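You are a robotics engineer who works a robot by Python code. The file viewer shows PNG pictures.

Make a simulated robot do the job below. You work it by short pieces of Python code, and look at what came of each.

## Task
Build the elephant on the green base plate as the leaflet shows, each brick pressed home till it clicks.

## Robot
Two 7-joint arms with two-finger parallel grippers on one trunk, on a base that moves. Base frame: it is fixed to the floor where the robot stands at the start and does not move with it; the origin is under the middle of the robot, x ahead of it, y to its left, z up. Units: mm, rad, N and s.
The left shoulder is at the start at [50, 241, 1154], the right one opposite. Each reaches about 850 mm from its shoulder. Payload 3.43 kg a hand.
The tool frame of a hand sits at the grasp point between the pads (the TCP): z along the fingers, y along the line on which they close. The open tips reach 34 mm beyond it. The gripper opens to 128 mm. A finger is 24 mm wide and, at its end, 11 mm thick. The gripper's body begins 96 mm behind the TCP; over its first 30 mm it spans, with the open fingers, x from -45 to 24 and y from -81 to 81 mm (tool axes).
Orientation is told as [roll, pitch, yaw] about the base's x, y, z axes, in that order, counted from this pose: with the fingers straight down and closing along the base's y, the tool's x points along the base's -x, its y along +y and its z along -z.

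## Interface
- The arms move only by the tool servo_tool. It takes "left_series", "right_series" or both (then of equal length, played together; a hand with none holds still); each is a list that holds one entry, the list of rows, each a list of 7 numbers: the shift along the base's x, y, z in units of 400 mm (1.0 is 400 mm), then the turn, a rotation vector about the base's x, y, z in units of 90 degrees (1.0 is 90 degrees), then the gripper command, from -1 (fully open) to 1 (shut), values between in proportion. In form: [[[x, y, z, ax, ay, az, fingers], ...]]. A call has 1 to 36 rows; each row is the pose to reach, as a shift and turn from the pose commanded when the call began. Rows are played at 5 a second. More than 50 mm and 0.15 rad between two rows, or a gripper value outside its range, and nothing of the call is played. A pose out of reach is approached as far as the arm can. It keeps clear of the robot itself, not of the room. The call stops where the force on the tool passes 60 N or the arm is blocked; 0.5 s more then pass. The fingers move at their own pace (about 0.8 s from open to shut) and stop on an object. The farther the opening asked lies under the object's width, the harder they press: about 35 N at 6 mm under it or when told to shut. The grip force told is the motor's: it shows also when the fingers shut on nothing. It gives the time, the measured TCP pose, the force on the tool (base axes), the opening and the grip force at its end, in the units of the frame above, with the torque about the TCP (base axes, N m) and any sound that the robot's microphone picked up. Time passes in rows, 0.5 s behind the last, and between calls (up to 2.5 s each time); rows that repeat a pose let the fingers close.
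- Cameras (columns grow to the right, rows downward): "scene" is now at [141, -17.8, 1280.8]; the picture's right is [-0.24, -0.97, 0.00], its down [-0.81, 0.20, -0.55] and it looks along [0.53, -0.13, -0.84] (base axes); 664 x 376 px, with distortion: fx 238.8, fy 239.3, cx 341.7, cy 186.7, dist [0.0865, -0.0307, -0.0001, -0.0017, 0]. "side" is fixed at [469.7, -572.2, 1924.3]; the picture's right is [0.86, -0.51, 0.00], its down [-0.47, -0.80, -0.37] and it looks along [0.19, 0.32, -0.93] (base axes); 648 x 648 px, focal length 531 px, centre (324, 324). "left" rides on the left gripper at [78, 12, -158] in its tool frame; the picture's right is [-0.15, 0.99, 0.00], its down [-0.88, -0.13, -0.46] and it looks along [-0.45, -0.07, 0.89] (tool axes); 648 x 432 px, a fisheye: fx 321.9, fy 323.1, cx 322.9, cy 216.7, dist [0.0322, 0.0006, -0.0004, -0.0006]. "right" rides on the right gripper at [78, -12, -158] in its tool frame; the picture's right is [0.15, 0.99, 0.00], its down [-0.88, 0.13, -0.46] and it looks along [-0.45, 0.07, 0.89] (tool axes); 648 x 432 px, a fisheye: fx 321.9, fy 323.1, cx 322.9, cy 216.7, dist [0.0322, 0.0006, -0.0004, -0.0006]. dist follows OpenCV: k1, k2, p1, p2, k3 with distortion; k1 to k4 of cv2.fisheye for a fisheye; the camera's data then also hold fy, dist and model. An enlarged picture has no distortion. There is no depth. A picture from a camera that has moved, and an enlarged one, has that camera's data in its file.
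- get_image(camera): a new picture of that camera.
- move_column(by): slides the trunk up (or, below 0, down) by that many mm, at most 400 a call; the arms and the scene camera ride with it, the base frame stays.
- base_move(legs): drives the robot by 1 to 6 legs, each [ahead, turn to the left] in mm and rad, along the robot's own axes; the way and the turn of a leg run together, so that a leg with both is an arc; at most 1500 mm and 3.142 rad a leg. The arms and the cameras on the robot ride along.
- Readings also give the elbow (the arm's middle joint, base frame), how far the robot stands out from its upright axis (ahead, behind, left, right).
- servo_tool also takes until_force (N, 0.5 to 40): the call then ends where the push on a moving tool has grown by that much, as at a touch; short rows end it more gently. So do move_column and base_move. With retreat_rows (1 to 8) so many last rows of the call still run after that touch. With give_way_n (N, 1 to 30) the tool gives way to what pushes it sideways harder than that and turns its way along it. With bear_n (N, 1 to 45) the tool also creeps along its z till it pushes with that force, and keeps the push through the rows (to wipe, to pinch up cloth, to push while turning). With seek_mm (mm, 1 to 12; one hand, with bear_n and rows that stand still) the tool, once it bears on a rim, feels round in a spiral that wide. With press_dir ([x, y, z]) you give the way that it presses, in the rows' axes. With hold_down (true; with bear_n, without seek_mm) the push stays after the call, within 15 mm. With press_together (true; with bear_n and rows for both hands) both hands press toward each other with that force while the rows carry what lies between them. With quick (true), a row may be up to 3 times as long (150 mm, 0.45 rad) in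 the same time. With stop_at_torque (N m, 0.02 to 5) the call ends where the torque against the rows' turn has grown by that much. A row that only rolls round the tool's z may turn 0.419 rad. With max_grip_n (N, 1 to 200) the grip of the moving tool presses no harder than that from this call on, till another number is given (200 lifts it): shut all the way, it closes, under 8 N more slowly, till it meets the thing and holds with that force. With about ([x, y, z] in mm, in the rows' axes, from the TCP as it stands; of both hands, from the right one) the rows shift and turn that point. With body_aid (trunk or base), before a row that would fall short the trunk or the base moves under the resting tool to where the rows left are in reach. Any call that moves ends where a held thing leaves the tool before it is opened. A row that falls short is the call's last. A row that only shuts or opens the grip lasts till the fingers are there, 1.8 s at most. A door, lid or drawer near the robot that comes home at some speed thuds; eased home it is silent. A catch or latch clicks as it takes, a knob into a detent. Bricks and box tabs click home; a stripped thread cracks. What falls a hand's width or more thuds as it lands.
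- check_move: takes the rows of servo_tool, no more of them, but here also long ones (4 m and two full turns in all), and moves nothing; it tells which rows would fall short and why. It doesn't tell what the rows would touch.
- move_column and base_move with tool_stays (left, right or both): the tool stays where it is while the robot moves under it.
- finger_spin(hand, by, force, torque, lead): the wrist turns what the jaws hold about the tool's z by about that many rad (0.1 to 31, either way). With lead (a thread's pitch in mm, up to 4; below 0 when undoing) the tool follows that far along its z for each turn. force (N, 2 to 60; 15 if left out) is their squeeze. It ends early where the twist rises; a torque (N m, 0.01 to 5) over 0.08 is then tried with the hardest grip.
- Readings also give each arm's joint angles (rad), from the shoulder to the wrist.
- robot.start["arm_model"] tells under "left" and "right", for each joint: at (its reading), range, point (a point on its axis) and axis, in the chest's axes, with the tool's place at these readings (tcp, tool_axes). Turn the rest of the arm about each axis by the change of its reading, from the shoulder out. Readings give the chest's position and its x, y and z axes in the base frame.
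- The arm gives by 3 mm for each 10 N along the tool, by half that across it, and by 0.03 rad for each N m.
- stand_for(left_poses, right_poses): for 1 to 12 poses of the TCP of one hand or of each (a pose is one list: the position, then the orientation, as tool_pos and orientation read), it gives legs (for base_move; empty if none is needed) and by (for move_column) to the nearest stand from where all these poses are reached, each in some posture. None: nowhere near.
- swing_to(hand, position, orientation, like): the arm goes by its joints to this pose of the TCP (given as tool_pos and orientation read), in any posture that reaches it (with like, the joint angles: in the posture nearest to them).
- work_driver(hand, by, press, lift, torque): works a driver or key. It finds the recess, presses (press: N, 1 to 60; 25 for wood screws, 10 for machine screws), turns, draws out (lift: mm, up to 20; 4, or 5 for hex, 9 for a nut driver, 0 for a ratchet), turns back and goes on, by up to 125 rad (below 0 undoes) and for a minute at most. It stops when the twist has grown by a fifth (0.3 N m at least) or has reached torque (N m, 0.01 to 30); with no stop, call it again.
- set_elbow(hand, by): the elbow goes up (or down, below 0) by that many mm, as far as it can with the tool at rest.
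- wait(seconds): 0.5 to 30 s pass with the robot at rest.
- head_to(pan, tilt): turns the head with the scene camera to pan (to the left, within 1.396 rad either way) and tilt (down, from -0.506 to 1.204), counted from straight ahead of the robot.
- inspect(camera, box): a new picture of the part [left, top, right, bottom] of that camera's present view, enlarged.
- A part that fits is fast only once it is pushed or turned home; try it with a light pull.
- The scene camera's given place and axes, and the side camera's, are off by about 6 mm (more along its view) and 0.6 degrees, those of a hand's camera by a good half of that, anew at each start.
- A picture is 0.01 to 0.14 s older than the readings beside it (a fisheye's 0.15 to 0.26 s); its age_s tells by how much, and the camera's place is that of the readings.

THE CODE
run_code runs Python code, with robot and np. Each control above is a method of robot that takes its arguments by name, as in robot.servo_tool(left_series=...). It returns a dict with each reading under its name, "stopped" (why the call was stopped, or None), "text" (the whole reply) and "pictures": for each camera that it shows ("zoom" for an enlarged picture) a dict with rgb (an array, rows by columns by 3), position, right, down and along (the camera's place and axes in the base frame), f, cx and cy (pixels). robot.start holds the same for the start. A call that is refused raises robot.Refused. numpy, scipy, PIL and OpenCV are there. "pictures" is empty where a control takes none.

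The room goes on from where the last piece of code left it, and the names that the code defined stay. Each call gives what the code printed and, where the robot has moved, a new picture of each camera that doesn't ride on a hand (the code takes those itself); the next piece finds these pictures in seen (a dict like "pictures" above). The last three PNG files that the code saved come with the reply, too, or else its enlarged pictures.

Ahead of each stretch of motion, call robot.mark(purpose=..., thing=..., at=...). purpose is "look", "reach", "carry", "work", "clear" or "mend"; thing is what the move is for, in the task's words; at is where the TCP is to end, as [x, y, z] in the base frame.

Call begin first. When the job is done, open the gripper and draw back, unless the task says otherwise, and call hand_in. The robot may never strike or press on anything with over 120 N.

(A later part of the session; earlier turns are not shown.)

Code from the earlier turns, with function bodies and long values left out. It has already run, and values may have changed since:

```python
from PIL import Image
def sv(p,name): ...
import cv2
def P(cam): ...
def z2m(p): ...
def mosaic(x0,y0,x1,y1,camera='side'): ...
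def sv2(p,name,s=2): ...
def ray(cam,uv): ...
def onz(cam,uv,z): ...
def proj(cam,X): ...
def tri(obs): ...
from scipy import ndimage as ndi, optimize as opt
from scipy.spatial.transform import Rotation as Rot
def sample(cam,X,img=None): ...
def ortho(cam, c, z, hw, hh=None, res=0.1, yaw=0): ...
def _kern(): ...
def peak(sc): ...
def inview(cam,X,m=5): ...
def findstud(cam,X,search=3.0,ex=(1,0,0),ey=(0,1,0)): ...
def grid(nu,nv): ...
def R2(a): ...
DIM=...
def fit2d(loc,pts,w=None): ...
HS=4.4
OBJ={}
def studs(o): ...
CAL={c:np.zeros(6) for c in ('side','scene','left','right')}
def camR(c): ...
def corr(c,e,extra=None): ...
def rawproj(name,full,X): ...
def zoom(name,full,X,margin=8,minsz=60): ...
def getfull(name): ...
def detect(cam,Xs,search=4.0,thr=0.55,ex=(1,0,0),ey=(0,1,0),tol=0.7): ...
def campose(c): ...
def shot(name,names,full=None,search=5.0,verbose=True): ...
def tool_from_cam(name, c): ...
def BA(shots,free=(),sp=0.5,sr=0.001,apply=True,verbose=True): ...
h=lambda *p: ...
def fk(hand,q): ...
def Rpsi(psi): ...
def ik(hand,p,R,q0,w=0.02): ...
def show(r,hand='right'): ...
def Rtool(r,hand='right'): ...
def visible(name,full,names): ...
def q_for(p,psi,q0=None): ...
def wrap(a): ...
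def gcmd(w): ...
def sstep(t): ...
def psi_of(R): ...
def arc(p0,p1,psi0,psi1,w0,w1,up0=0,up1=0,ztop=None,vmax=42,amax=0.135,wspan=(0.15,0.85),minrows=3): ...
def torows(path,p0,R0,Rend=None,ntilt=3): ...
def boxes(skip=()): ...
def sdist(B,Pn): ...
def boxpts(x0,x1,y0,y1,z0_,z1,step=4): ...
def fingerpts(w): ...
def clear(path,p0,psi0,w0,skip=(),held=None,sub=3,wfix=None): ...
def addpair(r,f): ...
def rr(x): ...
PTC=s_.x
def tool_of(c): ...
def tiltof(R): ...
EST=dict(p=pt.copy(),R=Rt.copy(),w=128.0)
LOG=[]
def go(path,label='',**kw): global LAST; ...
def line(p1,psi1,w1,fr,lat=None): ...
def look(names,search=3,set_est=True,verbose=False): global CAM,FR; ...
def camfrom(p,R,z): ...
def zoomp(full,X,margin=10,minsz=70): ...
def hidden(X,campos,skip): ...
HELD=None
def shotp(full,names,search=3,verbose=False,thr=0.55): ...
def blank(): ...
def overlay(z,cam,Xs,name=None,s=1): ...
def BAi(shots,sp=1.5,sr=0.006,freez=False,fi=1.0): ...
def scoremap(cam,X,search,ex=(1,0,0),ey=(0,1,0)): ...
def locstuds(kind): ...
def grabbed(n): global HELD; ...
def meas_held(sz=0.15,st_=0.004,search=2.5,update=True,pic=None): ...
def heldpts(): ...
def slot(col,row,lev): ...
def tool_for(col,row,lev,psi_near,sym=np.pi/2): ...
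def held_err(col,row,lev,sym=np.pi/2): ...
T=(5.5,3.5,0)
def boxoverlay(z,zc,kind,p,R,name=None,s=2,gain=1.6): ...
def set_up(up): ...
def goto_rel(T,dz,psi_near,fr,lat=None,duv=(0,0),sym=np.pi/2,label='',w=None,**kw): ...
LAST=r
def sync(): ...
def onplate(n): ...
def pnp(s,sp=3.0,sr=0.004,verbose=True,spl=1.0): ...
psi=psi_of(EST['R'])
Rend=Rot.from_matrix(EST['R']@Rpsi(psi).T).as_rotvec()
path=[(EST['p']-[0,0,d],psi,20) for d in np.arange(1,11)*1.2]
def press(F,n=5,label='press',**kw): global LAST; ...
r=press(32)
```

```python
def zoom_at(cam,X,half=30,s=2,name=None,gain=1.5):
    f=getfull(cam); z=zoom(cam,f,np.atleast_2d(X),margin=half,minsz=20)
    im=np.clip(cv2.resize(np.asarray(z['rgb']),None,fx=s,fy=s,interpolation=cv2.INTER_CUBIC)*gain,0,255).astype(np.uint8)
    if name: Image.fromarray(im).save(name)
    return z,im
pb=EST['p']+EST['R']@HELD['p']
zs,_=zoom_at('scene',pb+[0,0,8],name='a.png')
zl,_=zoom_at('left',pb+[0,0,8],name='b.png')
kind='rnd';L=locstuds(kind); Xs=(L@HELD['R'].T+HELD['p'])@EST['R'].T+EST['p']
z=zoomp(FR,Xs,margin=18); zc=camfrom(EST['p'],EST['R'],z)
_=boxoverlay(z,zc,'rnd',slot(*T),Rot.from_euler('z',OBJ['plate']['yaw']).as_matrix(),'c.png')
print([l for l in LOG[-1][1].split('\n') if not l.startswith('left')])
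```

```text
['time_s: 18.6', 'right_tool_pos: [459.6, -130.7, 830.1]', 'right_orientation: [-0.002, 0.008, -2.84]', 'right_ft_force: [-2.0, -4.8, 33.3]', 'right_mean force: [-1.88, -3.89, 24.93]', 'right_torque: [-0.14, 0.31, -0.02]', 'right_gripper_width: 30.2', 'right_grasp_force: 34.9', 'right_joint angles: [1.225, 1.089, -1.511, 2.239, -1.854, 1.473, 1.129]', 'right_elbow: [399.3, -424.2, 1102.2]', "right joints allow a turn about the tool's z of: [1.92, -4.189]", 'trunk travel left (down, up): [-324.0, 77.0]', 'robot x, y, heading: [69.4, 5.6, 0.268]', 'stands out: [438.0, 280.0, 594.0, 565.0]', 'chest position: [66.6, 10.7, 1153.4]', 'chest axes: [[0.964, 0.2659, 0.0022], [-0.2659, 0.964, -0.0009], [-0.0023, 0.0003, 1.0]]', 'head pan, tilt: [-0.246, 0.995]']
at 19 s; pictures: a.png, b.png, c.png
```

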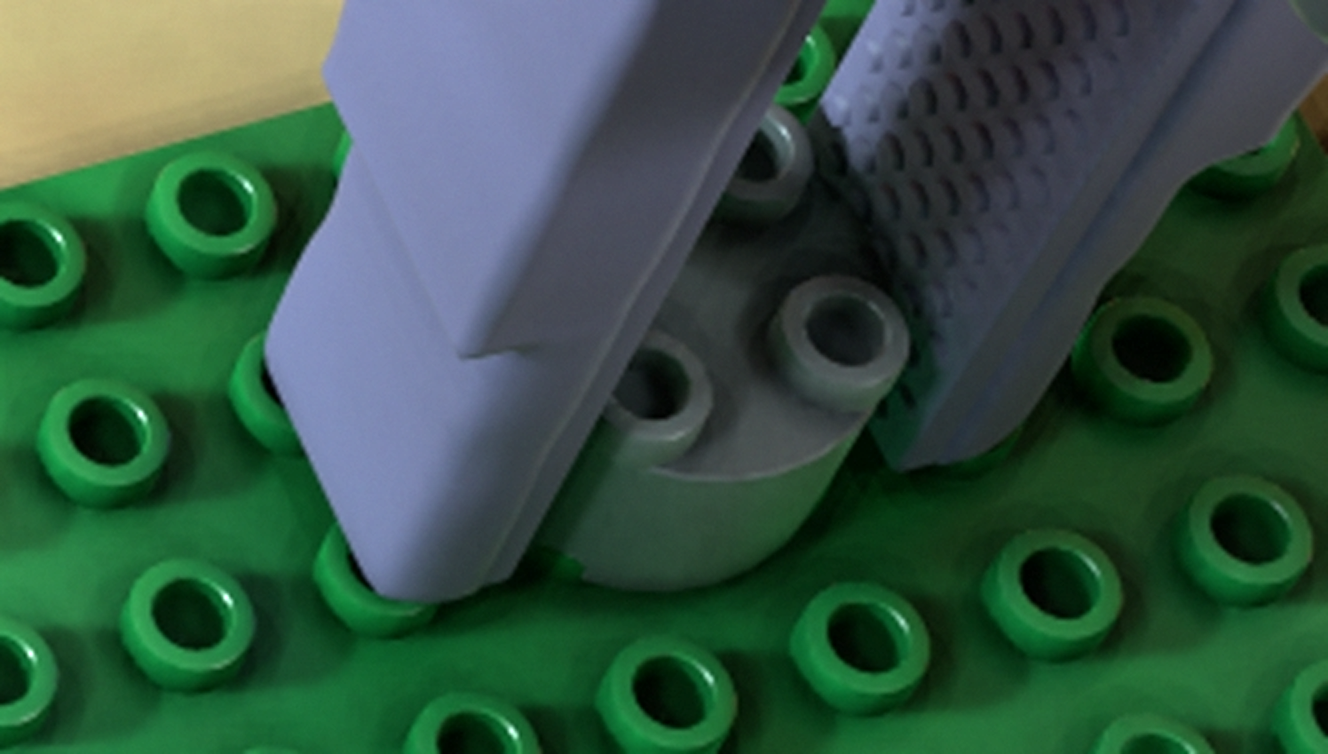

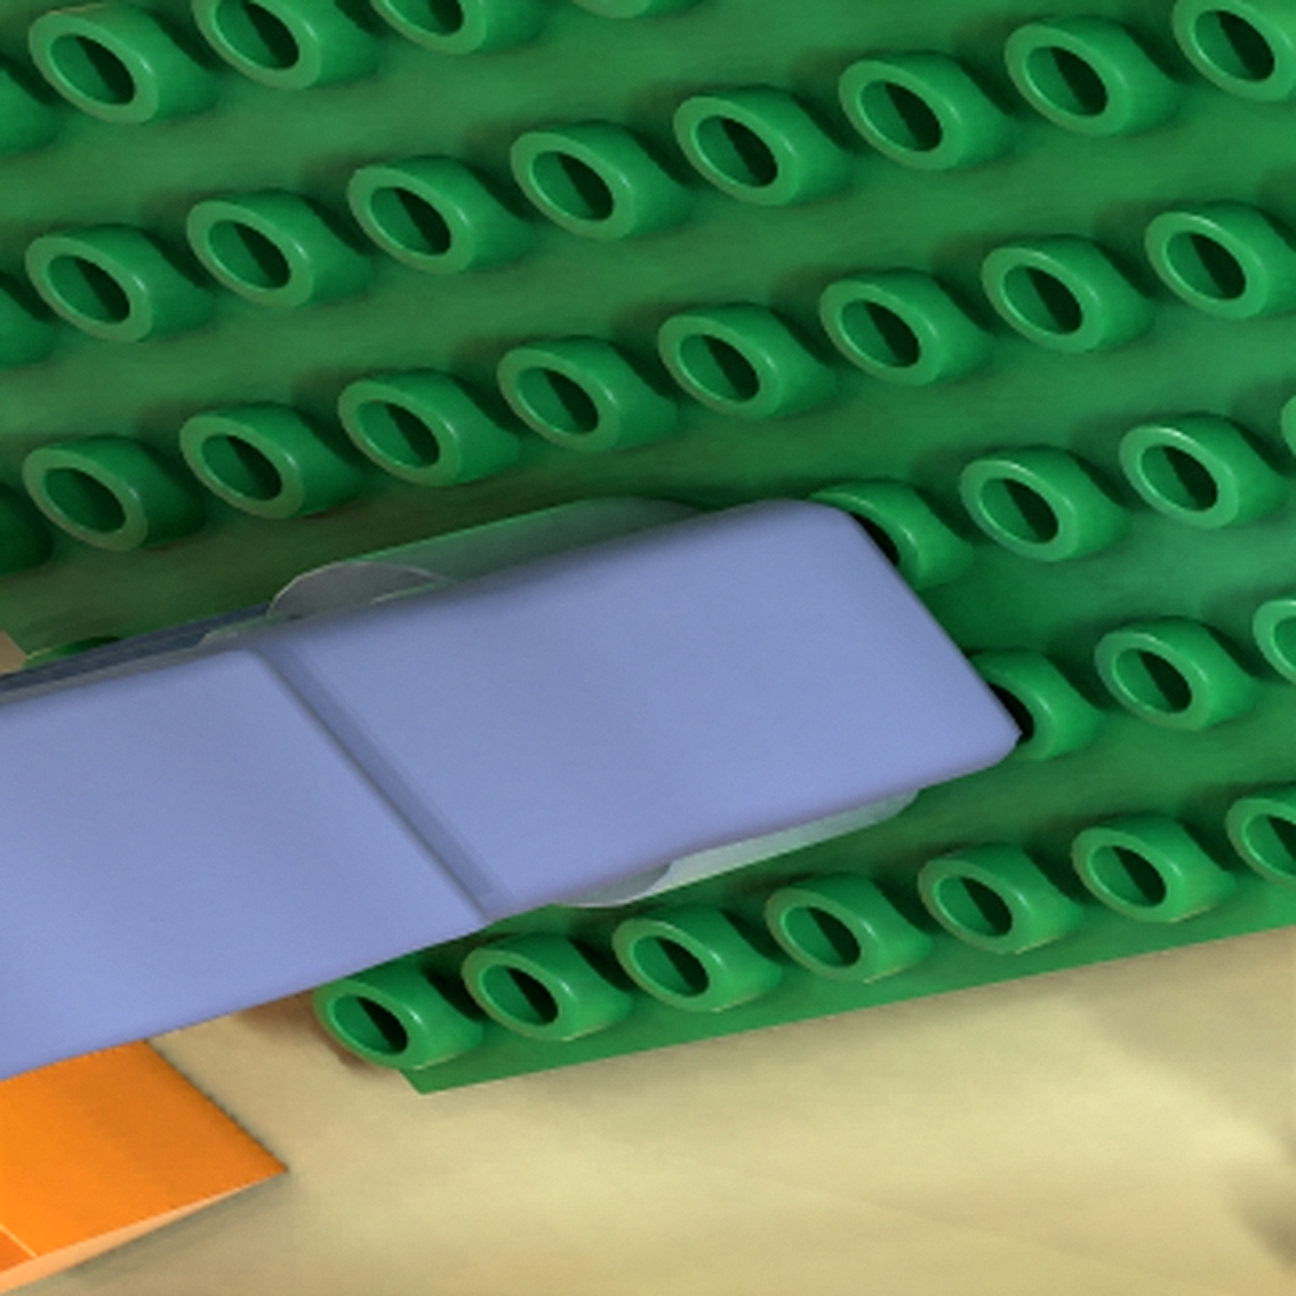

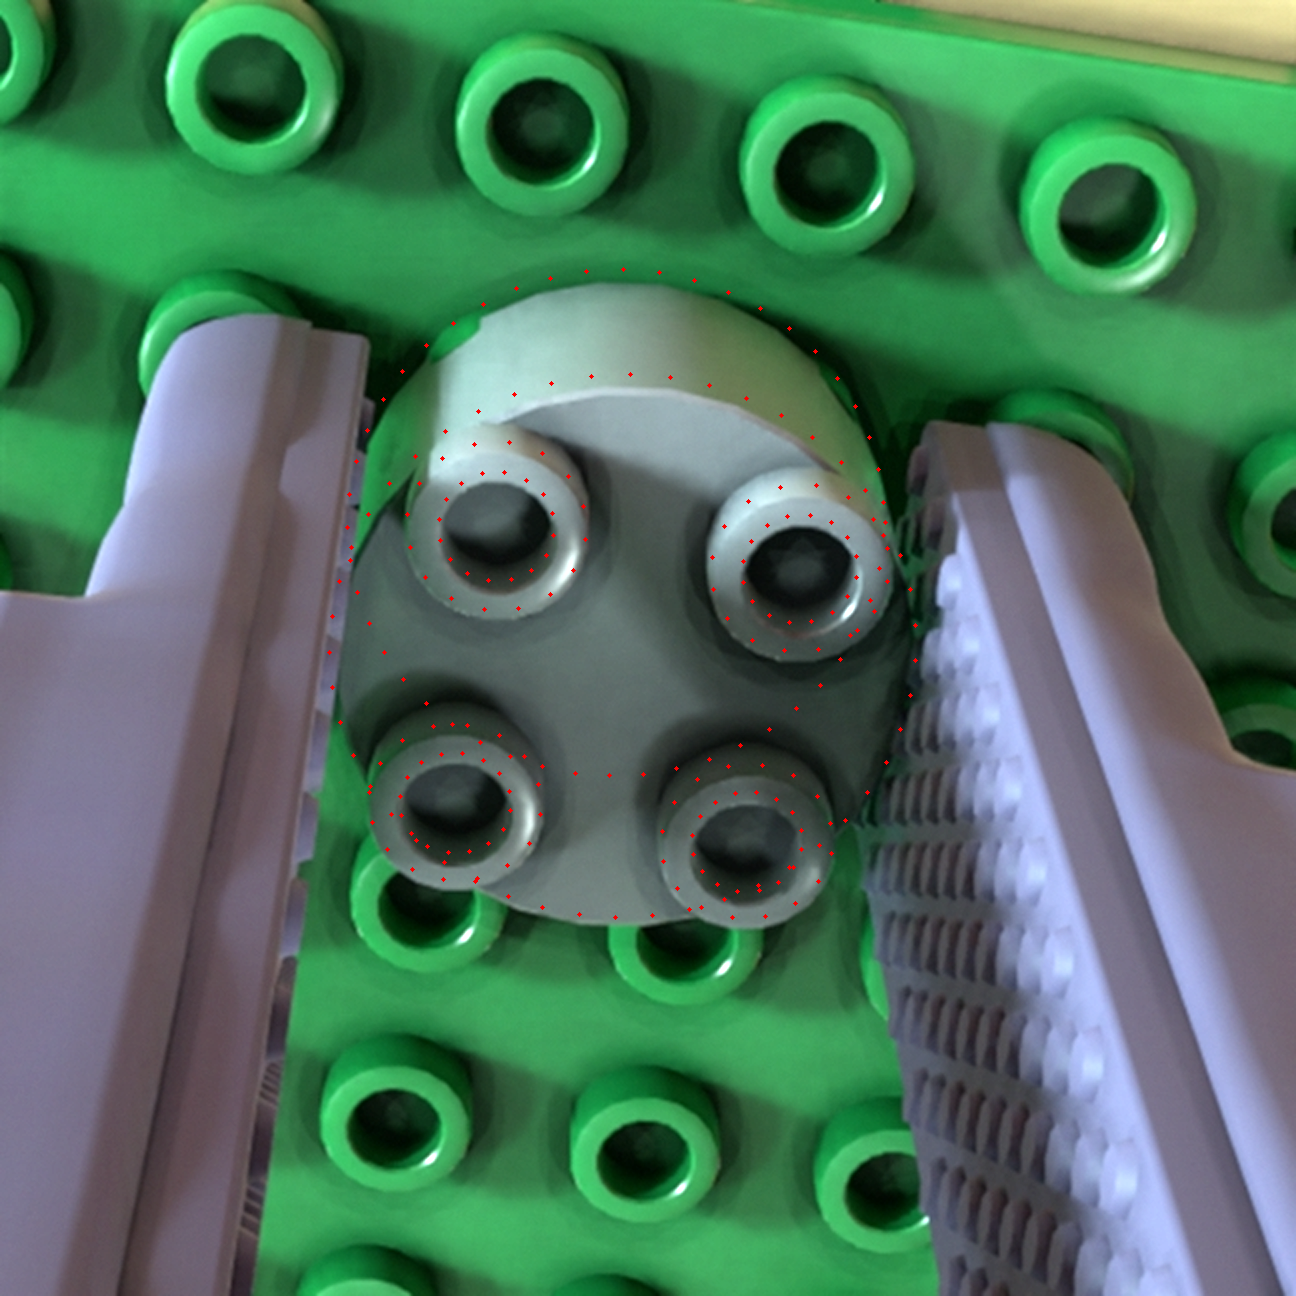

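```python
def othercam(cam,names=('plate',),search=6):
    f=getfull(cam); s=shot(cam,list(names),f,search=search,verbose=False)
    P_=dict(OBJ['plate']); c=pnp(s,spl=0.001,sr=0.01,sp=5); return c
cs_=othercam('scene',('plate','p1','r1','red')); cl_=othercam('left',('plate','p1','r1','red'))
def withcam(z,c): d=dict(z); d.update({k:c[k] for k in ('position','right','down','along')}); return d
def fingeroverlay(z,c,name,s=2):
    zc=withcam(z,c); im=boxoverlay(z,zc,OBJ[HELD['n']]['kind'],slot(*T),Rot.from_euler('z',OBJ['plate']['yaw']).as_matrix(),None,s,1.5)
    w=LAST['right_gripper_width']
    for sg in(-1,1):
        q=np.array([[12,sg*w/2,34],[-12,sg*w/2,34],[-12,sg*(w/2+11),34],[12,sg*(w/2+11),34]])@EST['R'].T+EST['p']
        cv2.polylines(im,[(proj(zc,q)*s).round().astype(np.int32)],True,(255,255,0),1)
    for X in studs(OBJ['plate']):
        a=np.linspace(0,2*np.pi,24,endpoint=False)
        cv2.polylines(im,[(proj(zc,X+np.c_[4.65*np.cos(a),4.65*np.sin(a),0*a])*s).round().astype(np.int32)],True,(0,255,255),1)
    Image.fromarray(im).save(name)
fingeroverlay(zs,cs_,'a.png'); fingeroverlay(zl,cl_,'b.png'); fingeroverlay(z,CAM,'c.png')
```

```text
pnp n 59 rms 0.045 e [0.8 0.  0.6] [-0.4  1.1 -0.3] plate moved [-0.  0.] 0.0 plate:45:0.01 p1:2:0.05 r1:4:0.07 red:8:0.02
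pnp n 60 rms 0.041 e [-1.5  0.9 -0.5] [ 1.5  0.3 -1.2] plate moved [-0. -0.] 0.0 plate:46:0.01 p1:2:0.03 r1:4:0.06 red:8:0.01
at 19 s; pictures: a.png, b.png, c.png
```

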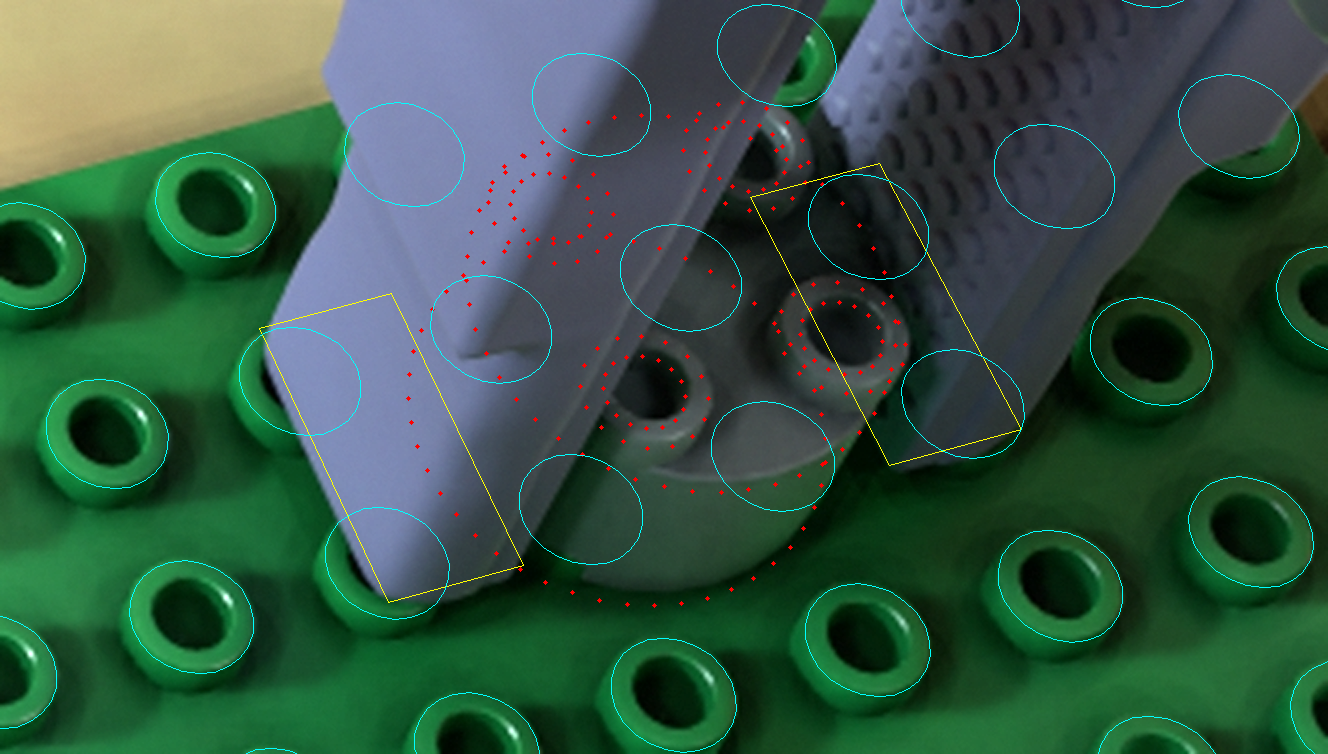

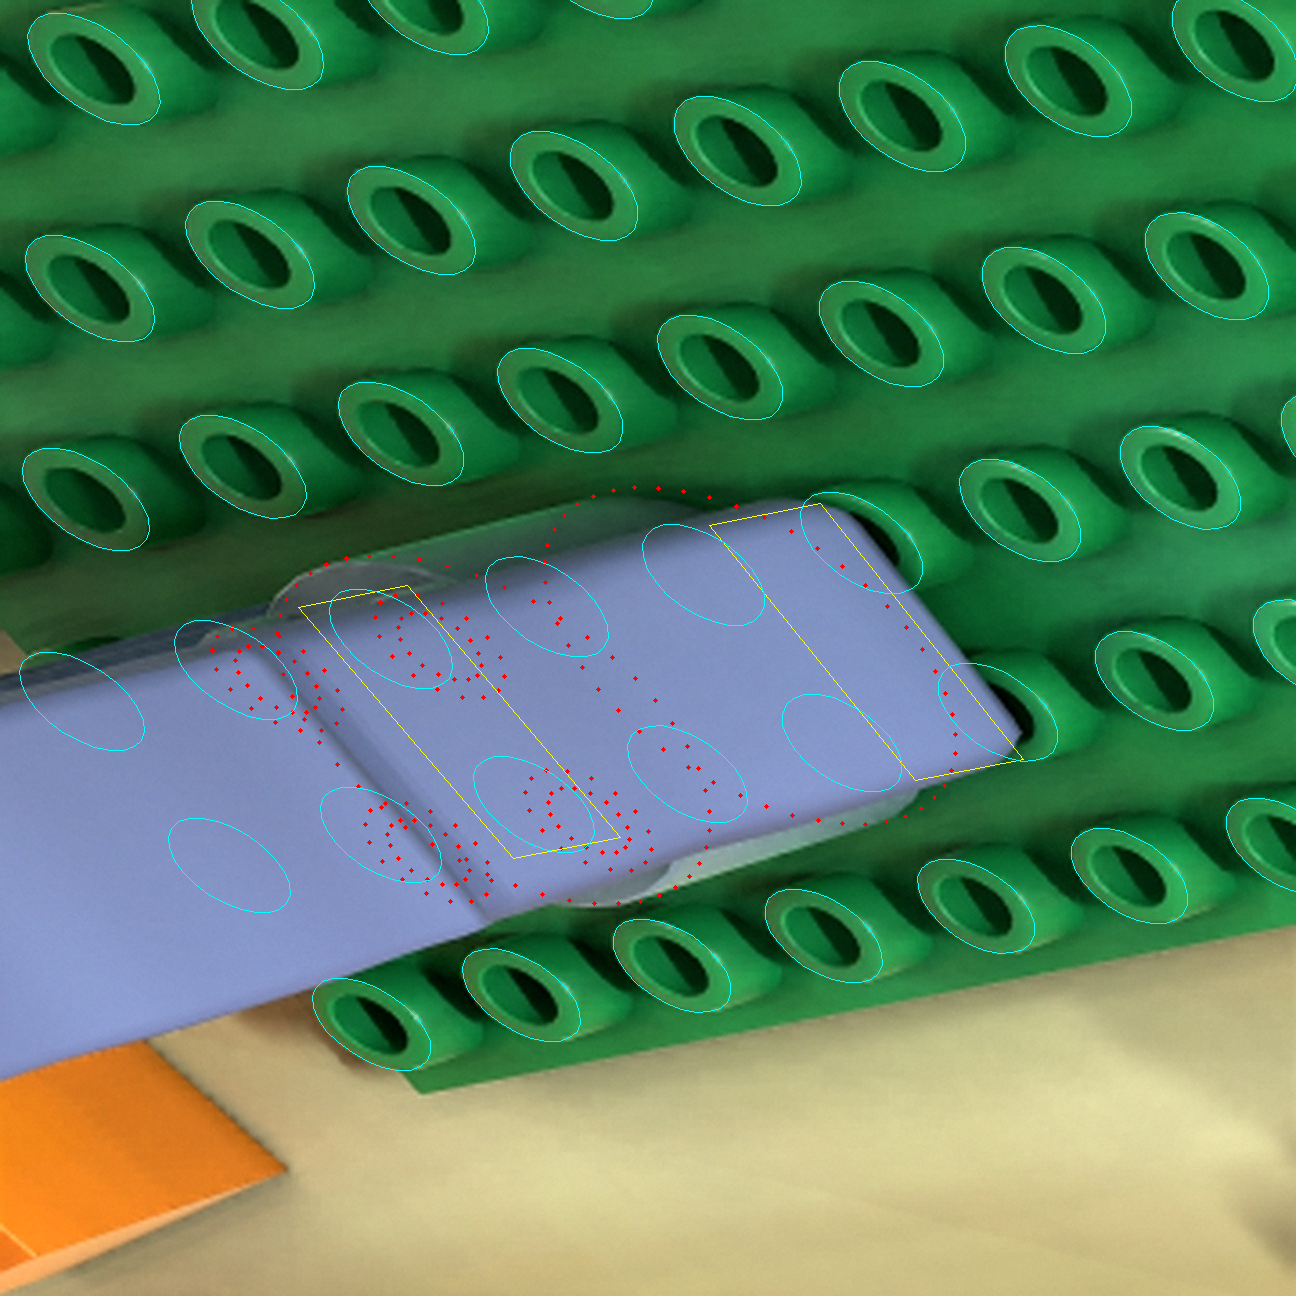

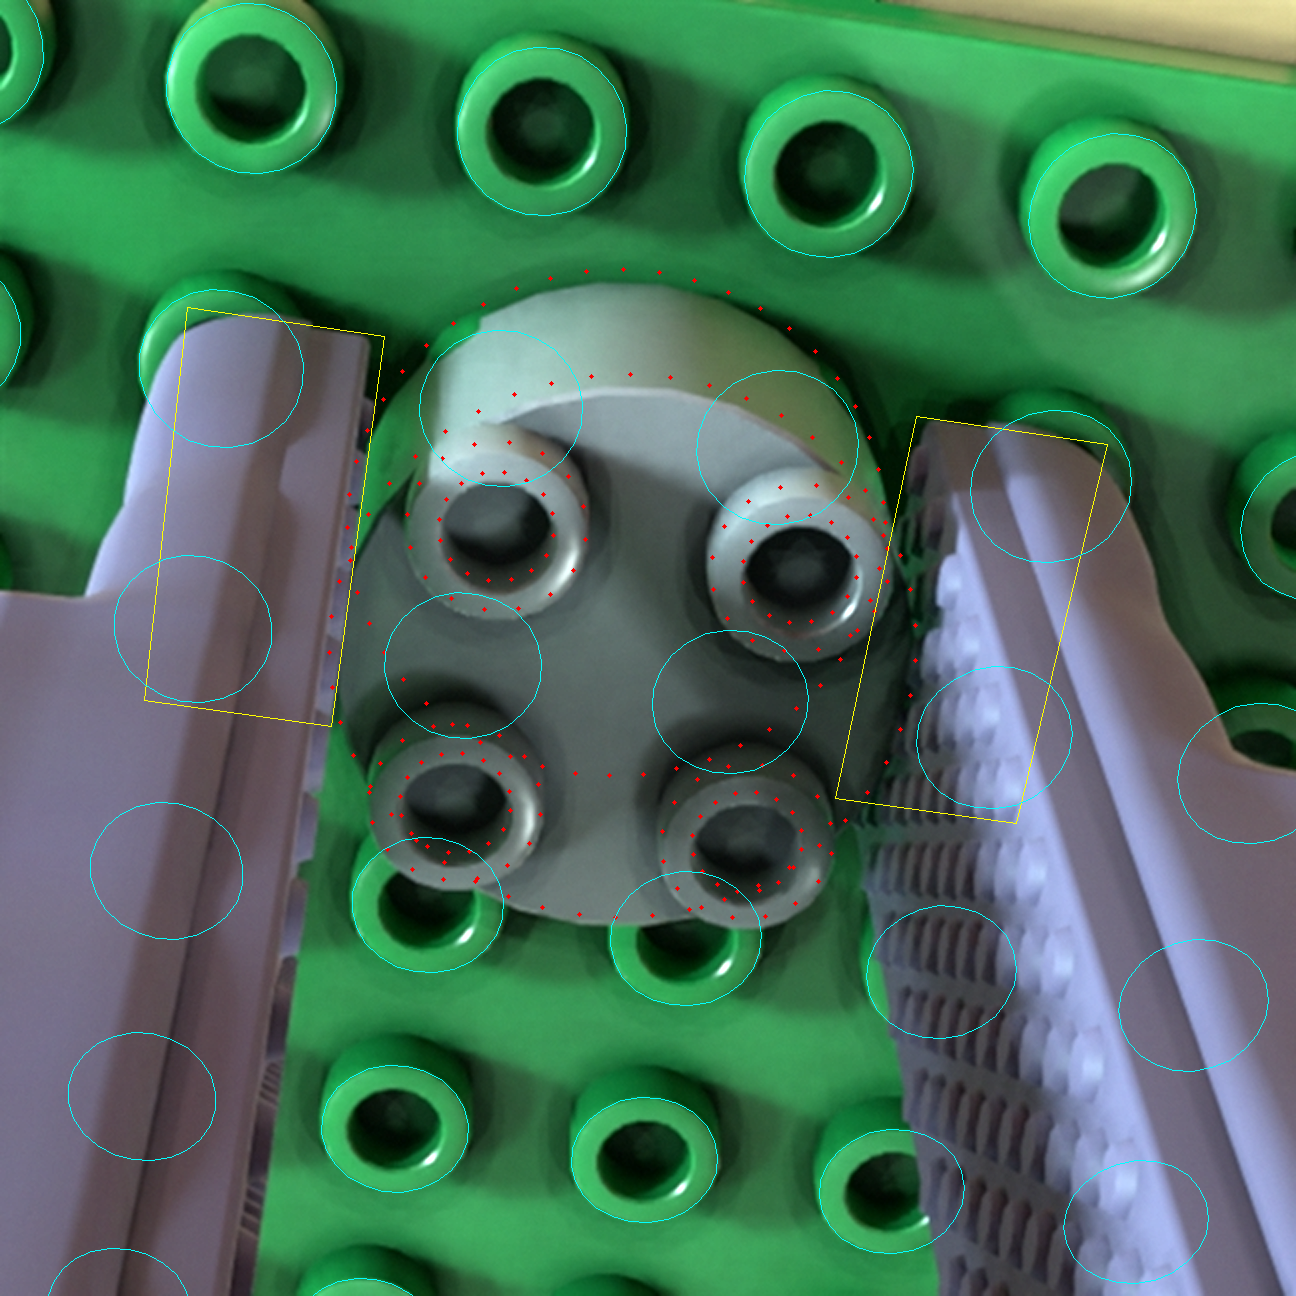

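```python
psi=psi_of(EST['R']); p=EST['p'].copy()
robot.mark(purpose='mend',thing='grip the grey round brick higher to press it home',at=(p+[0,0,3.5]).tolist())
up=np.array([0,0,3.5])
path=[(p+up*0.1,psi,38),(p+up*0.3,psi,38),(p+up,psi,38),(p+up,psi,38),(p+up,psi,20),(p+up,psi,20),(p+up,psi,20)]
r=go(path,'regrip')
s=look(['plate','p1','or','r1','red','yp'],search=4)
HELD['p']=EST['R'].T@(slot(*T)+[0,0,0.5]-EST['p']); HELD['R']=EST['R'].T@Rot.from_euler('z',OBJ['plate']['yaw']-np.pi/2).as_matrix()
meas_held(st_=0.0005,sz=0.02); held_err(*T); blank()
```

```text
regrip 7 rows time_s=21.2; stopped=None; tool_pos=[460.4, -131.2, 831.2]; orientation=[0.0, 0.005, -2.841]; ft_force=[1.3, -3.7, 21.8]; torque=[-0.12, 0.13, 0.02]; gripper_width=30.4; grasp_force=35.1; joint angles=[1.222, 1.087, -1.504, 2.238, -1.852, 1.478, 1.126]
  extra {'left_mean force': [0.05, -0.14, 0.29], 'right_mean force': [1.24, -2.75, 21.99], "right joints allow a turn about the tool's z of": [1.92, -4.189]}
pnp n 52 rms 0.045 e [1.5 2.4 2.4] [-4.6  1.1  3.1] plate moved [ 1.14 -0.04] 0.21 plate:32:0.00 p1:2:0.10 or:4:0.02 red:8:0.01 yp:6:0.00
tool [ 461.75 -129.42  830.78] psi -162.67 tilt [-2.7 -1.4] | vs est [ 0.94  0.09 -3.59] 0.12 | vs read [ 1.4  1.8 -0.4]
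held 4 / 4 score 0.81 rms 0.094 change [-0.52 -0.36  0.  ] [-0.  -0.1 -2.6] p [-0.17 -0.14 40.22] yaw 179.45 up [0.6 3. ]
brick vs seat: u -0.36 v -0.52 z 0.50 yaw 0.15 deg, lean(u,v) [-0.   0.1] mrad
at 21 s; pictures: scene, side
```

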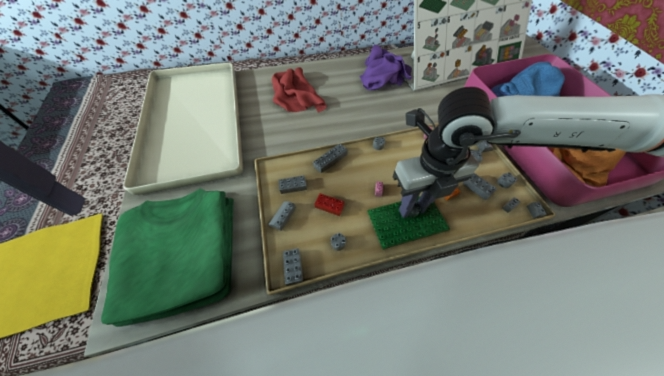

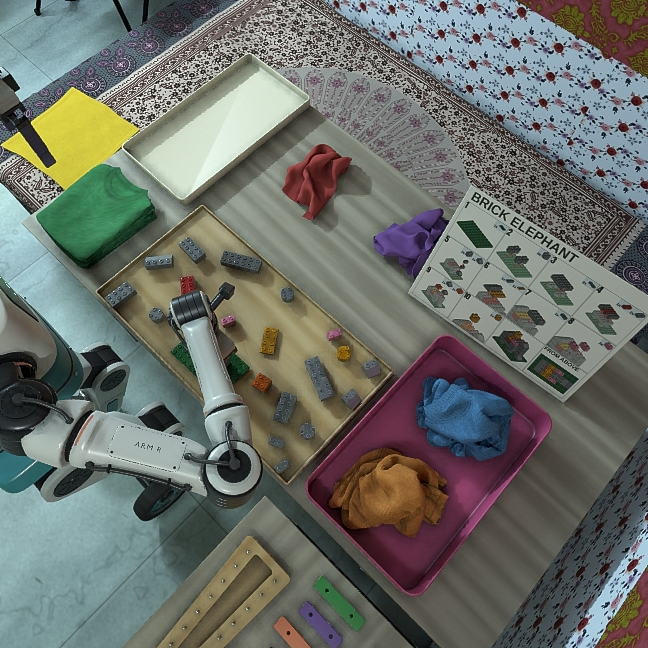

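```python
TIP=36.3; KZ=0.305
def fingerpts(w):
    a=np.r_[boxpts(-12,12,w/2,w/2+12,6,TIP,3),boxpts(-12,12,w/2,w/2+19,-60,6,6)]
    return np.r_[a,a*[1,-1,1],boxpts(-45,24,-81,81,-110,-96,14)]
psi=psi_of(EST['R']); p=EST['p'].copy(); F=np.array(LAST['right_mean force'])
EST['p']=p-F*[0.15,0.15,KZ]     # commanded pose lies this far behind the contact
path=[(p,psi,20),(p,psi,38),(p+up*0.2,psi,38),(p+up,psi,38),(p+up,psi,38),(p+up,psi,20),(p+up,psi,20),(p+up,psi,20)]
r=go(path,'regrip')
s=look(['plate','p1','or','r1','red','yp'],search=4)
HELD['p']=EST['R'].T@(slot(*T)+[0,0,1.5]-EST['p']); HELD['R']=EST['R'].T@Rot.from_euler('z',OBJ['plate']['yaw']-np.pi/2).as_matrix()
meas_held(st_=0.0005,sz=0.02,pic='a.png'); held_err(*T)
```

```text
regrip 8 rows time_s=23.8; stopped=None; tool_pos=[458.5, -133.2, 832.7]; orientation=[-0.006, 0.006, -2.839]; ft_force=[-0.3, 0.2, -0.1]; torque=[0.02, -0.01, -0.02]; gripper_width=30.5; grasp_force=34.5; joint angles=[1.22, 1.1, -1.501, 2.251, -1.848, 1.475, 1.126]
  extra {'left_mean force': [-0.05, 0.19, 0.06], 'right_mean force': [-0.09, -0.14, -0.01], "right joints allow a turn about the tool's z of": [1.92, -4.189]}
pnp n 53 rms 0.058 e [1.7 1.5 0.4] [-5.6  1.8  2. ] plate moved [-2.02 -1.05] 1.47 plate:29:0.00 p1:2:0.04 or:4:0.03 r1:4:0.04 red:8:0.07 yp:6:0.02
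tool [ 459.78 -130.27  832.08] psi -162.69 tilt [ 3.3 -0.6] | vs est [-1.97 -0.84 -2.2 ] -0.02 | vs read [ 1.3  2.9 -0.6]
held 4 / 4 score 0.82 rms 0.1 change [-0.24 -0.37  0.  ] [-0.  -0.  -0.1] p [ 0.36 -0.16 40.52] yaw 178.1 up [ 1.6 -2.9]
brick vs seat: u -0.37 v -0.23 z 1.50 yaw 0.00 deg, lean(u,v) [-0.  0.] mrad
at 24 s; pictures: scene, side, a.png
```

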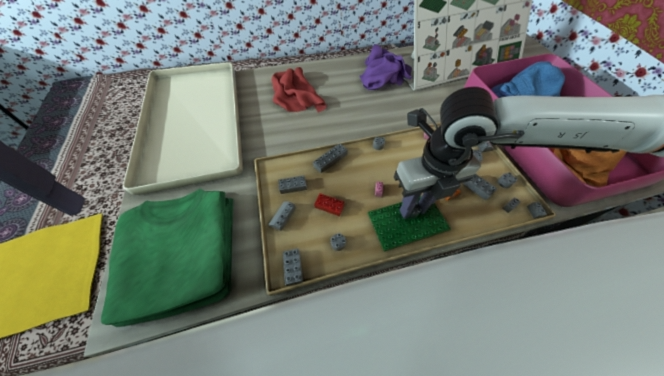

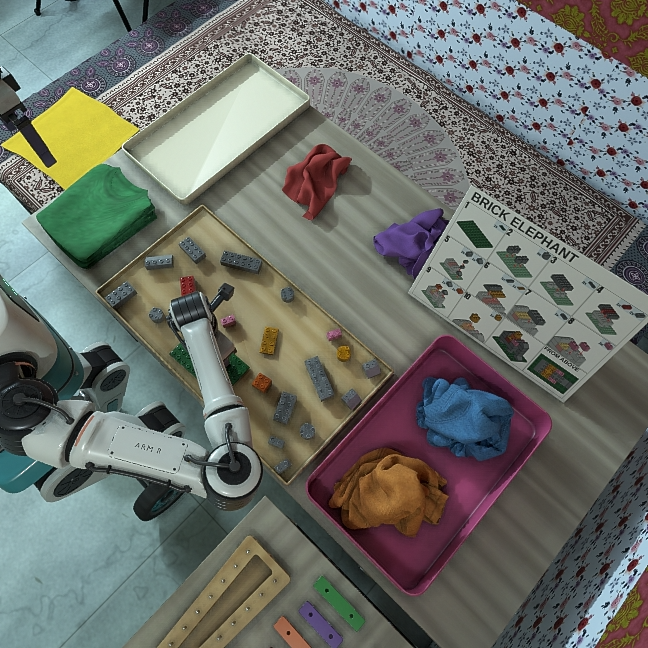

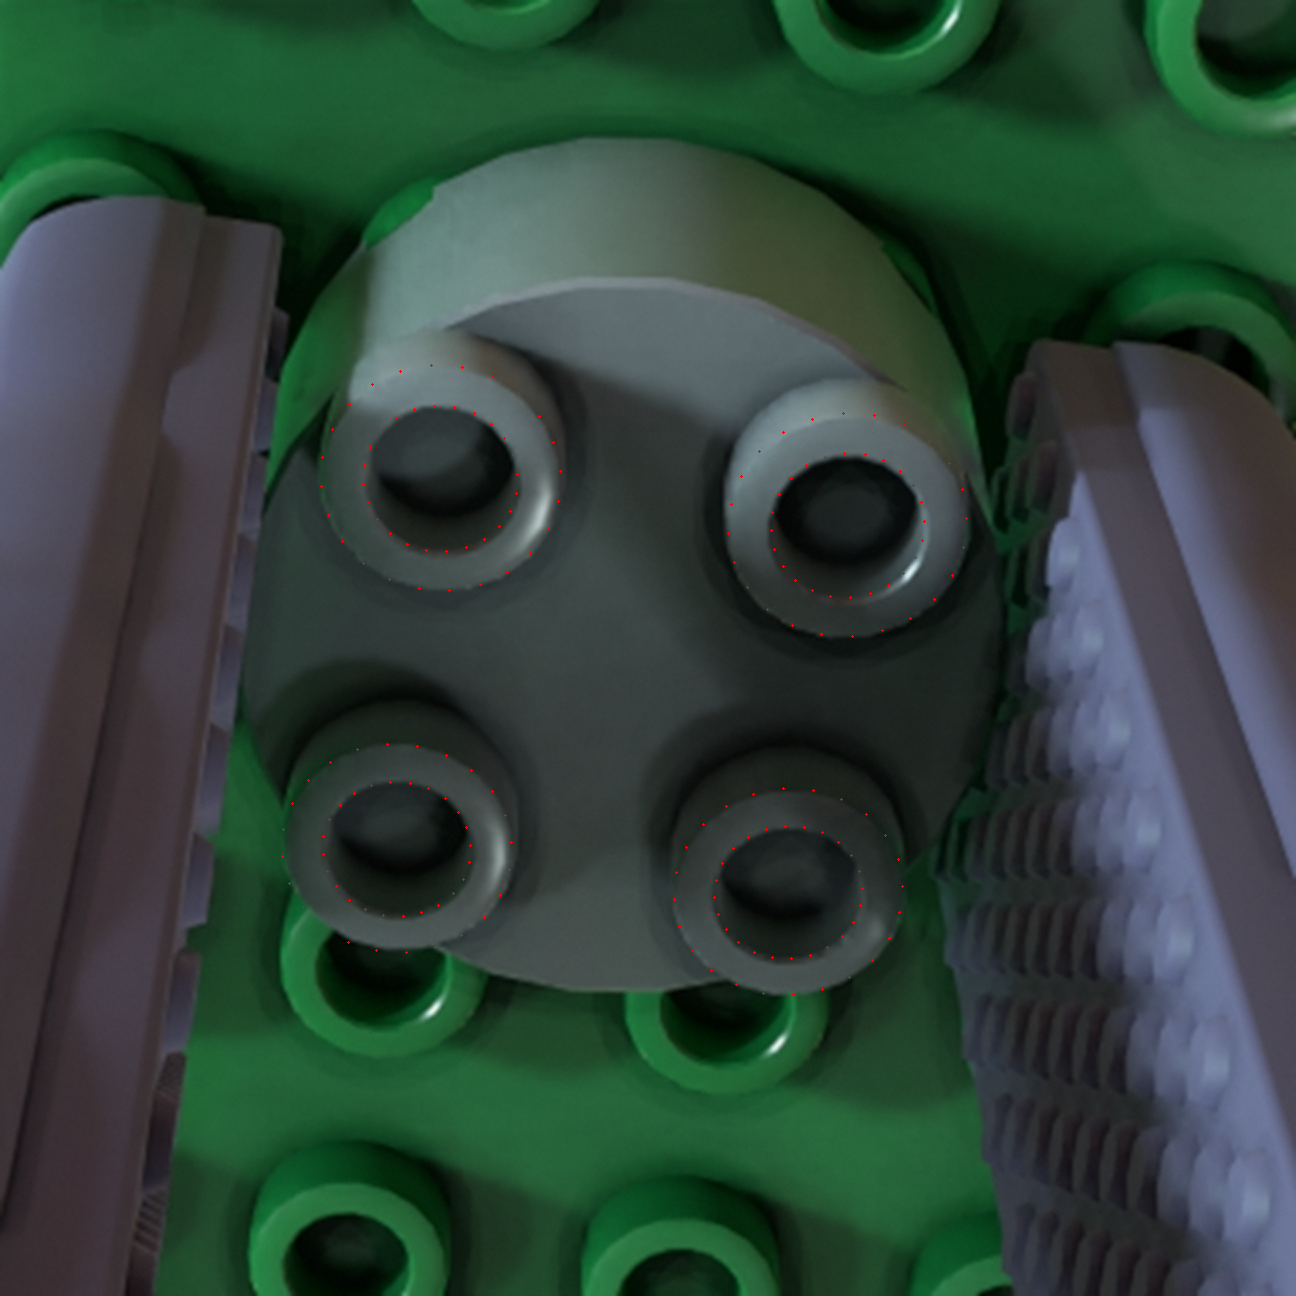

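```python
psi=psi_of(EST['R']); p=EST['p'].copy(); up=np.array([0,0,4.2]); Rend=Rot.from_matrix(EST['R']@Rpsi(psi).T).as_rotvec()
path=[(p,psi,38),(p+up,psi,38),(p+up,psi,20),(p+up,psi,20)]
path=[(p,psi,38),(p+up*0.6,psi,38),(p+up,psi,38),(p+up,psi,20)]
r=go(path,'regrip',Rend=Rend)
s=look(['plate','p1','or','r1','red','yp'],search=4)
HELD['p']=EST['R'].T@(slot(*T)+[0,0,1.8]-EST['p']); HELD['R']=EST['R'].T@Rot.from_euler('z',OBJ['plate']['yaw']-np.pi/2).as_matrix()
meas_held(st_=0.0005,sz=0.02); held_err(*T)
if EST['p'][2]>835 and abs(r['right_gripper_width']-30.4)<1:
    robot.mark(purpose='work',thing='press the grey round brick home',at=(EST['p']-[0,0,1.8]).tolist())
    psi=psi_of(EST['R']); Rend=Rot.from_matrix(EST['R']@Rpsi(psi).T).as_rotvec()
    path=[(EST['p']-[0,0,d],psi,20) for d in np.arange(1,11)*1.5]
    r=go(path,'press',Rend=Rend,until_force=24)
    print(r['text'][-300:])
    s=look(['plate','p1','or','r1','red','yp'],search=4)
    meas_held(st_=0.0005,sz=0.02); held_err(*T)
blank()
```

```text
regrip 4 rows time_s=25.2; stopped=None; tool_pos=[459.3, -132.6, 835.8]; orientation=[-0.009, -0.002, -2.841]; ft_force=[-0.2, 0.1, -0.2]; torque=[-0.04, -0.02, 0.01]; gripper_width=30.1; grasp_force=35.2; joint angles=[1.23, 1.098, -1.492, 2.244, -1.826, 1.485, 1.117]
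  extra {"right joints allow a turn about the tool's z of": [1.92, -4.189]}
pnp n 55 rms 0.159 e [-0.6  1.4  0.3] [-3.1 -5.4  1.7] plate moved [1.85 0.12] -0.04 plate:31:0.01 p1:2:0.16 or:4:0.37 r1:4:0.61 red:8:0.07 yp:6:0.00
tool [ 461.09 -130.43  835.82] psi -162.71 tilt [6.2 0.2] | vs est [ 1.3  -0.16 -0.46] -0.02 | vs read [1.8 2.2 0. ]
held 4 / 4 score 0.8 rms 0.088 change [-0.18 -0.22  0.  ] [-0. -0. -2.] p [ 1.    0.04 43.97] yaw 178.01 up [ 1.7 -6. ]
brick vs seat: u -0.23 v -0.18 z 1.80 yaw 0.11 deg, lean(u,v) [-0.  0.] mrad
press 10 rows time_s=27.7; stopped=stopped in row 10 (right hand): the force on the tool changed by as much as was asked; the commanded pose now lies on the row's line, as far along as the tool got; tool_pos=[459.1, -133.0, 833.9]; orientation=[-0.009, -0.002, -2.841]; ft_force=[0.6, -0.1, 3.2]; torque=[-0.02, 0.02, 0.01]; gripper_width=30.0; grasp_force=34.9; joint angles=[1.22, 1.098, -1.489, 2.241, -1.834, 1.482, 1.117]
  extra {"right joints allow a turn about the tool's z of": [1.92, -4.189], 'heard': 'click', 'stopped in row 10 (right hand)': "the force on the tool changed by as much as was asked; the commanded pose now lies on the row's line, as far along as the tool got"}
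]
chest axes: [[0.9639, 0.2661, 0.0001], [-0.2661, 0.9639, -0.0001], [-0.0002, 0.0001, 1.0]]
head pan, tilt: [-0.246, 0.993]
heard: click
stopped in row 10 (right hand): the force on the tool changed by as much as was asked; the commanded pose now lies on the row's line, as far along as the tool got
pnp n 55 rms 0.057 e [2.8 2.2 0.4] [-4.3 -0.4  1.7] plate moved [0.21 0.37] 0.1 plate:31:0.00 p1:2:0.04 or:4:0.02 r1:4:0.03 red:8:0.06 yp:6:0.01
tool [ 461.68 -130.04  833.94] psi -162.72 tilt [3.4 7.1] | vs est [0.8  0.8  0.02] -0.0 | vs read [2.6 3.  0. ]
held 4 / 4 score 0.81 rms 0.096 change [-0.08  0.15  0.  ] [-0.  -0.1 -7.2] p [ 0.92  0.2  43.97] yaw 177.59 up [ 1.8 -6. ]
brick vs seat: u 0.07 v -0.24 z -0.09 yaw 0.43 deg, lean(u,v) [-0.4  7.6] mrad
at 28 s; pictures: scene, side
```

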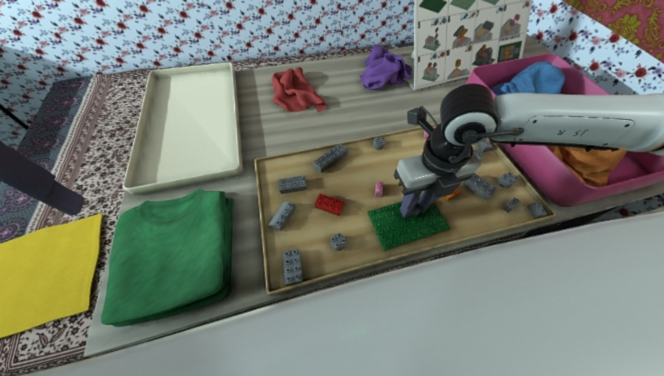

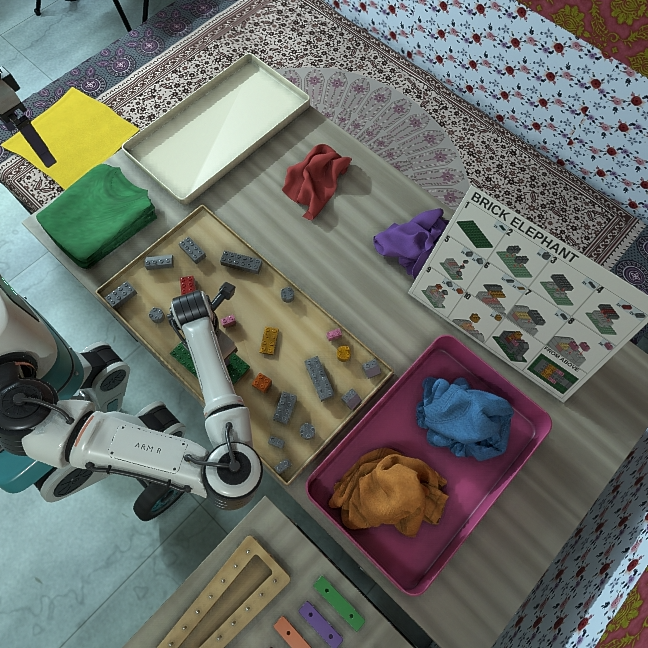

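```python
def arc(p0,p1,psi0,psi1,w0,w1,up0=0,up1=0,ztop=None,vmax=44,amax=0.138,wspan=(0.1,0.7),minrows=3,kv=2.0,tail=True):
    p0=np.array(p0,float);p1=np.array(p1,float)
    za=max(p0[2]+up0,ztop or -1e9) if up0 else p0[2]; zb=max(p1[2]+up1,ztop or -1e9) if up1 else p1[2]
    a=np.r_[p0[:2],za]; b=np.r_[p1[:2],zb]
    pts=np.array([np.r_[p0,0],np.r_[a,0],np.r_[b,1],np.r_[p1,1]])
    L=max(np.linalg.norm(b-a),abs(psi1-psi0)*vmax/amax,1e-3)
    d=np.r_[0,np.cumsum([abs(za-p0[2])*kv,L,abs(zb-p1[2])*kv])]+np.arange(4)*1e-6
    s=np.linspace(0,d[-1],600); Q=np.array([np.interp(s,d,pts[:,k]) for k in range(4)]).T
    k=int(min(0.45*min([x for x in (d[1],d[3]-d[2]) if x>1] or [1]),30)/d[-1]*600)
    if k>0:
        Qp=np.r_[2*Q[0]-Q[k:0:-1],Q,2*Q[-1]-Q[-2:-k-2:-1]]
        Q=np.array([np.convolve(Qp[:,j],np.ones(2*k+1)/(2*k+1),'valid') for j in range(4)]).T
    for n in range(minrows,35):
        t=np.linspace(0,1,400); v=np.minimum(sstep(t/min(0.4,2.0/n)),sstep((1-t)/min(0.6,4.5/n)))+1e-6; c=np.r_[0,np.cumsum((v[1:]+v[:-1])/2)]; c/=c[-1]
        u=np.interp(np.arange(n+1)/n,t,c); q=np.array([np.interp(u*599,np.arange(600),Q[:,j]) for j in range(4)]).T
        if np.linalg.norm(np.diff(q[:,:3],axis=0),axis=1).max()<=vmax and np.abs(np.diff(q[:,3])).max()*abs(psi1-psi0)<=amax: break
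    return [(x[:3],psi0+x[3]*(psi1-psi0),w0+(w1-w0)*sstep((x[3]-wspan[0])/(wspan[1]-wspan[0]))) for x in q[1:]]
def lagged(path,p0,psi0,w0,tau=0.16):
    Q=np.array([np.r_[p0,psi0,w0]]+[np.r_[p,a,w] for p,a,w in path]); Q=np.r_[Q,Q[-1:],Q[-1:]]
    t=np.arange(len(Q))*0.2; tt=np.arange(0,t[-1]+1e-6,0.02); X=np.array([np.interp(tt,t,Q[:,j]) for j in range(5)]).T
    Y=X.copy()
    for i in range(1,len(X)): Y[i,:4]=Y[i-1,:4]+(X[i,:4]-Y[i-1,:4])*0.02/tau
    Y[:,4]=np.interp(tt-0.3,tt,X[:,4])
    return [(y[:3],y[3],y[4]) for y in Y[5::5]]
def check(path,skip=(),held=False,w0=None,reach=True):
    psi0=psi_of(EST['R']); w0=w0 or LAST['right_gripper_width']
    pp=lagged(path,EST['p'],psi0,path[0][2] if not held else w0)
    c=clear(pp,EST['p'],psi0,pp[0][2],skip,heldpts() if held else None,1,w0+1.6 if held else None)
    out=[];
    for v,n in c:
        n=(n or '-').split('.')[0]
        if out and out[-1][1]==n: out[-1][0]=min(out[-1][0],v)
        else: out.append([v,n])
    print(len(path),'rows; clearance',[(v,n) for v,n in out if v<25])
    if reach:
        t=robot.check_move(right_series=[torows(path,EST['p'],EST['R'])])['text']; print(t)
        return min(v for v,n in c),'every row is in reach' in t
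    return min(v for v,n in c),True
def placed(T,sym=np.pi/2):
    global HELD
    n=HELD['n']; Rw=EST['R']@HELD['R']; yb=np.arctan2(Rw[1,0],Rw[0,0])
    OBJ[n]['slot']=(T[0],T[1],T[2],np.round(wrap(yb-OBJ['plate']['yaw'])/(np.pi/2))*np.pi/2); OBJ[n].pop('gone',None); sync(); HELD=None
def graspwidth(n,psi):
    o=OBJ[n]; l,w,_=DIM[o['kind']]; a=psi+np.pi/2-o['yaw']
    return l if abs(np.cos(a))>0.7 else w
def grasp_pose(n,psi_deg,zt=43,dx=0):
    o=OBJ[n]; psi=np.radians(psi_deg); psi+=(o['yaw']-psi+np.pi/4)%(np.pi/2)-np.pi/4
    return np.array([o['x'],o['y'],o['zb']+zt])+Rpsi(psi)@[dx,0,0],psi
def top_of_model():
    return max(o['zb']+DIM[o['kind']][2]+HS for n,o in OBJ.items() if onplate(n))
def plan_reach(n,psi_deg,zt=43,dx=0,gap=6,relgap=4,ztop=None,hover=0,up1=35):
    """let go, rise and go to the grasp pose of n"""
    tgt,psi=grasp_pose(n,psi_deg,zt,dx); psi0=psi_of(EST['R']); wrel=LAST['right_gripper_width']+1.6+2*relgap; w=graspwidth(n,psi)+2*gap
    p0=EST['p']+[0,0,0.4*max(0,LAST['right_ft_force'][2])]
    za=ztop or top_of_model()+TIP+16
    a=arc(p0,tgt+[0,0,hover],psi0,psi,wrel,w,up0=max(za-p0[2],15),up1=max(up1-hover,8))
    return [(p0,psi0,wrel),(p0+[0,0,0.3],psi0,wrel)]+a
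def near(k=6,maxd=260):
    """bricks and plate to localise by"""
    cp_=EST['p']+EST['R']@PTC; fc=camfrom(EST['p'],EST['R'],FR); out=[]
    for n,o in OBJ.items():
        if o.get('gone'): continue
        X=studs(o); v=X.mean(0)-cp_; uv=rawproj('right',fc,X)
        ok=((uv[:,0]>15)&(uv[:,0]<633)&(uv[:,1]>8)&(uv[:,1]<300)).sum()
        if ok and np.hypot(v[0],v[1])<maxd and v@fc['along']/np.linalg.norm(v)>0.6: out.append((np.hypot(v[0],v[1]),n))
    out.sort(); loose=[n for d,n in out if not onplate(n)][:k]
    return [n for d,n in out if onplate(n)]+loose
def do_grip(n,psi_deg,zt=43,dx=0):
    tgt,psi=grasp_pose(n,psi_deg,zt,dx); w=graspwidth(n,psi)
    d=tgt-EST['p']; print('grip correction',d.round(2),np.degrees(psi-psi_of(EST['R'])).round(2))
    wc=max(w-12,0)
    path=[(tgt,psi,EST['w']-2),(tgt,psi,wc),(tgt,psi,wc)]
    rows=torows(path,EST['p'],EST['R'],ntilt=1)
    global LAST
    r=robot.servo_tool(right_series=[rows]); LAST=r; show(r); EST.update(p=tgt.copy(),R=Rpsi(psi),w=wc)
    look([m for m in near() if m!=n]); grabbed(n); meas_held(st_=0.0005,sz=0.02)
placed(T)
path=plan_reach('r2',-192.8); c,ok=check(path)
if ok and c>1.5:
    robot.mark(purpose='reach',thing='grey round brick (second leg)',at=path[-1][0].tolist())
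    r=go(path,'reach'); s=look(near()); sv2(FR,'a.png')
```

```text
14 rows; clearance [(3.4, 'plate'), (3.7, 'r3'), (22.6, 'p1'), (5.0, 'r2'), (-1.8, 'wall1')]
every row is in reach
at 28 s; pictures: scene, side
```

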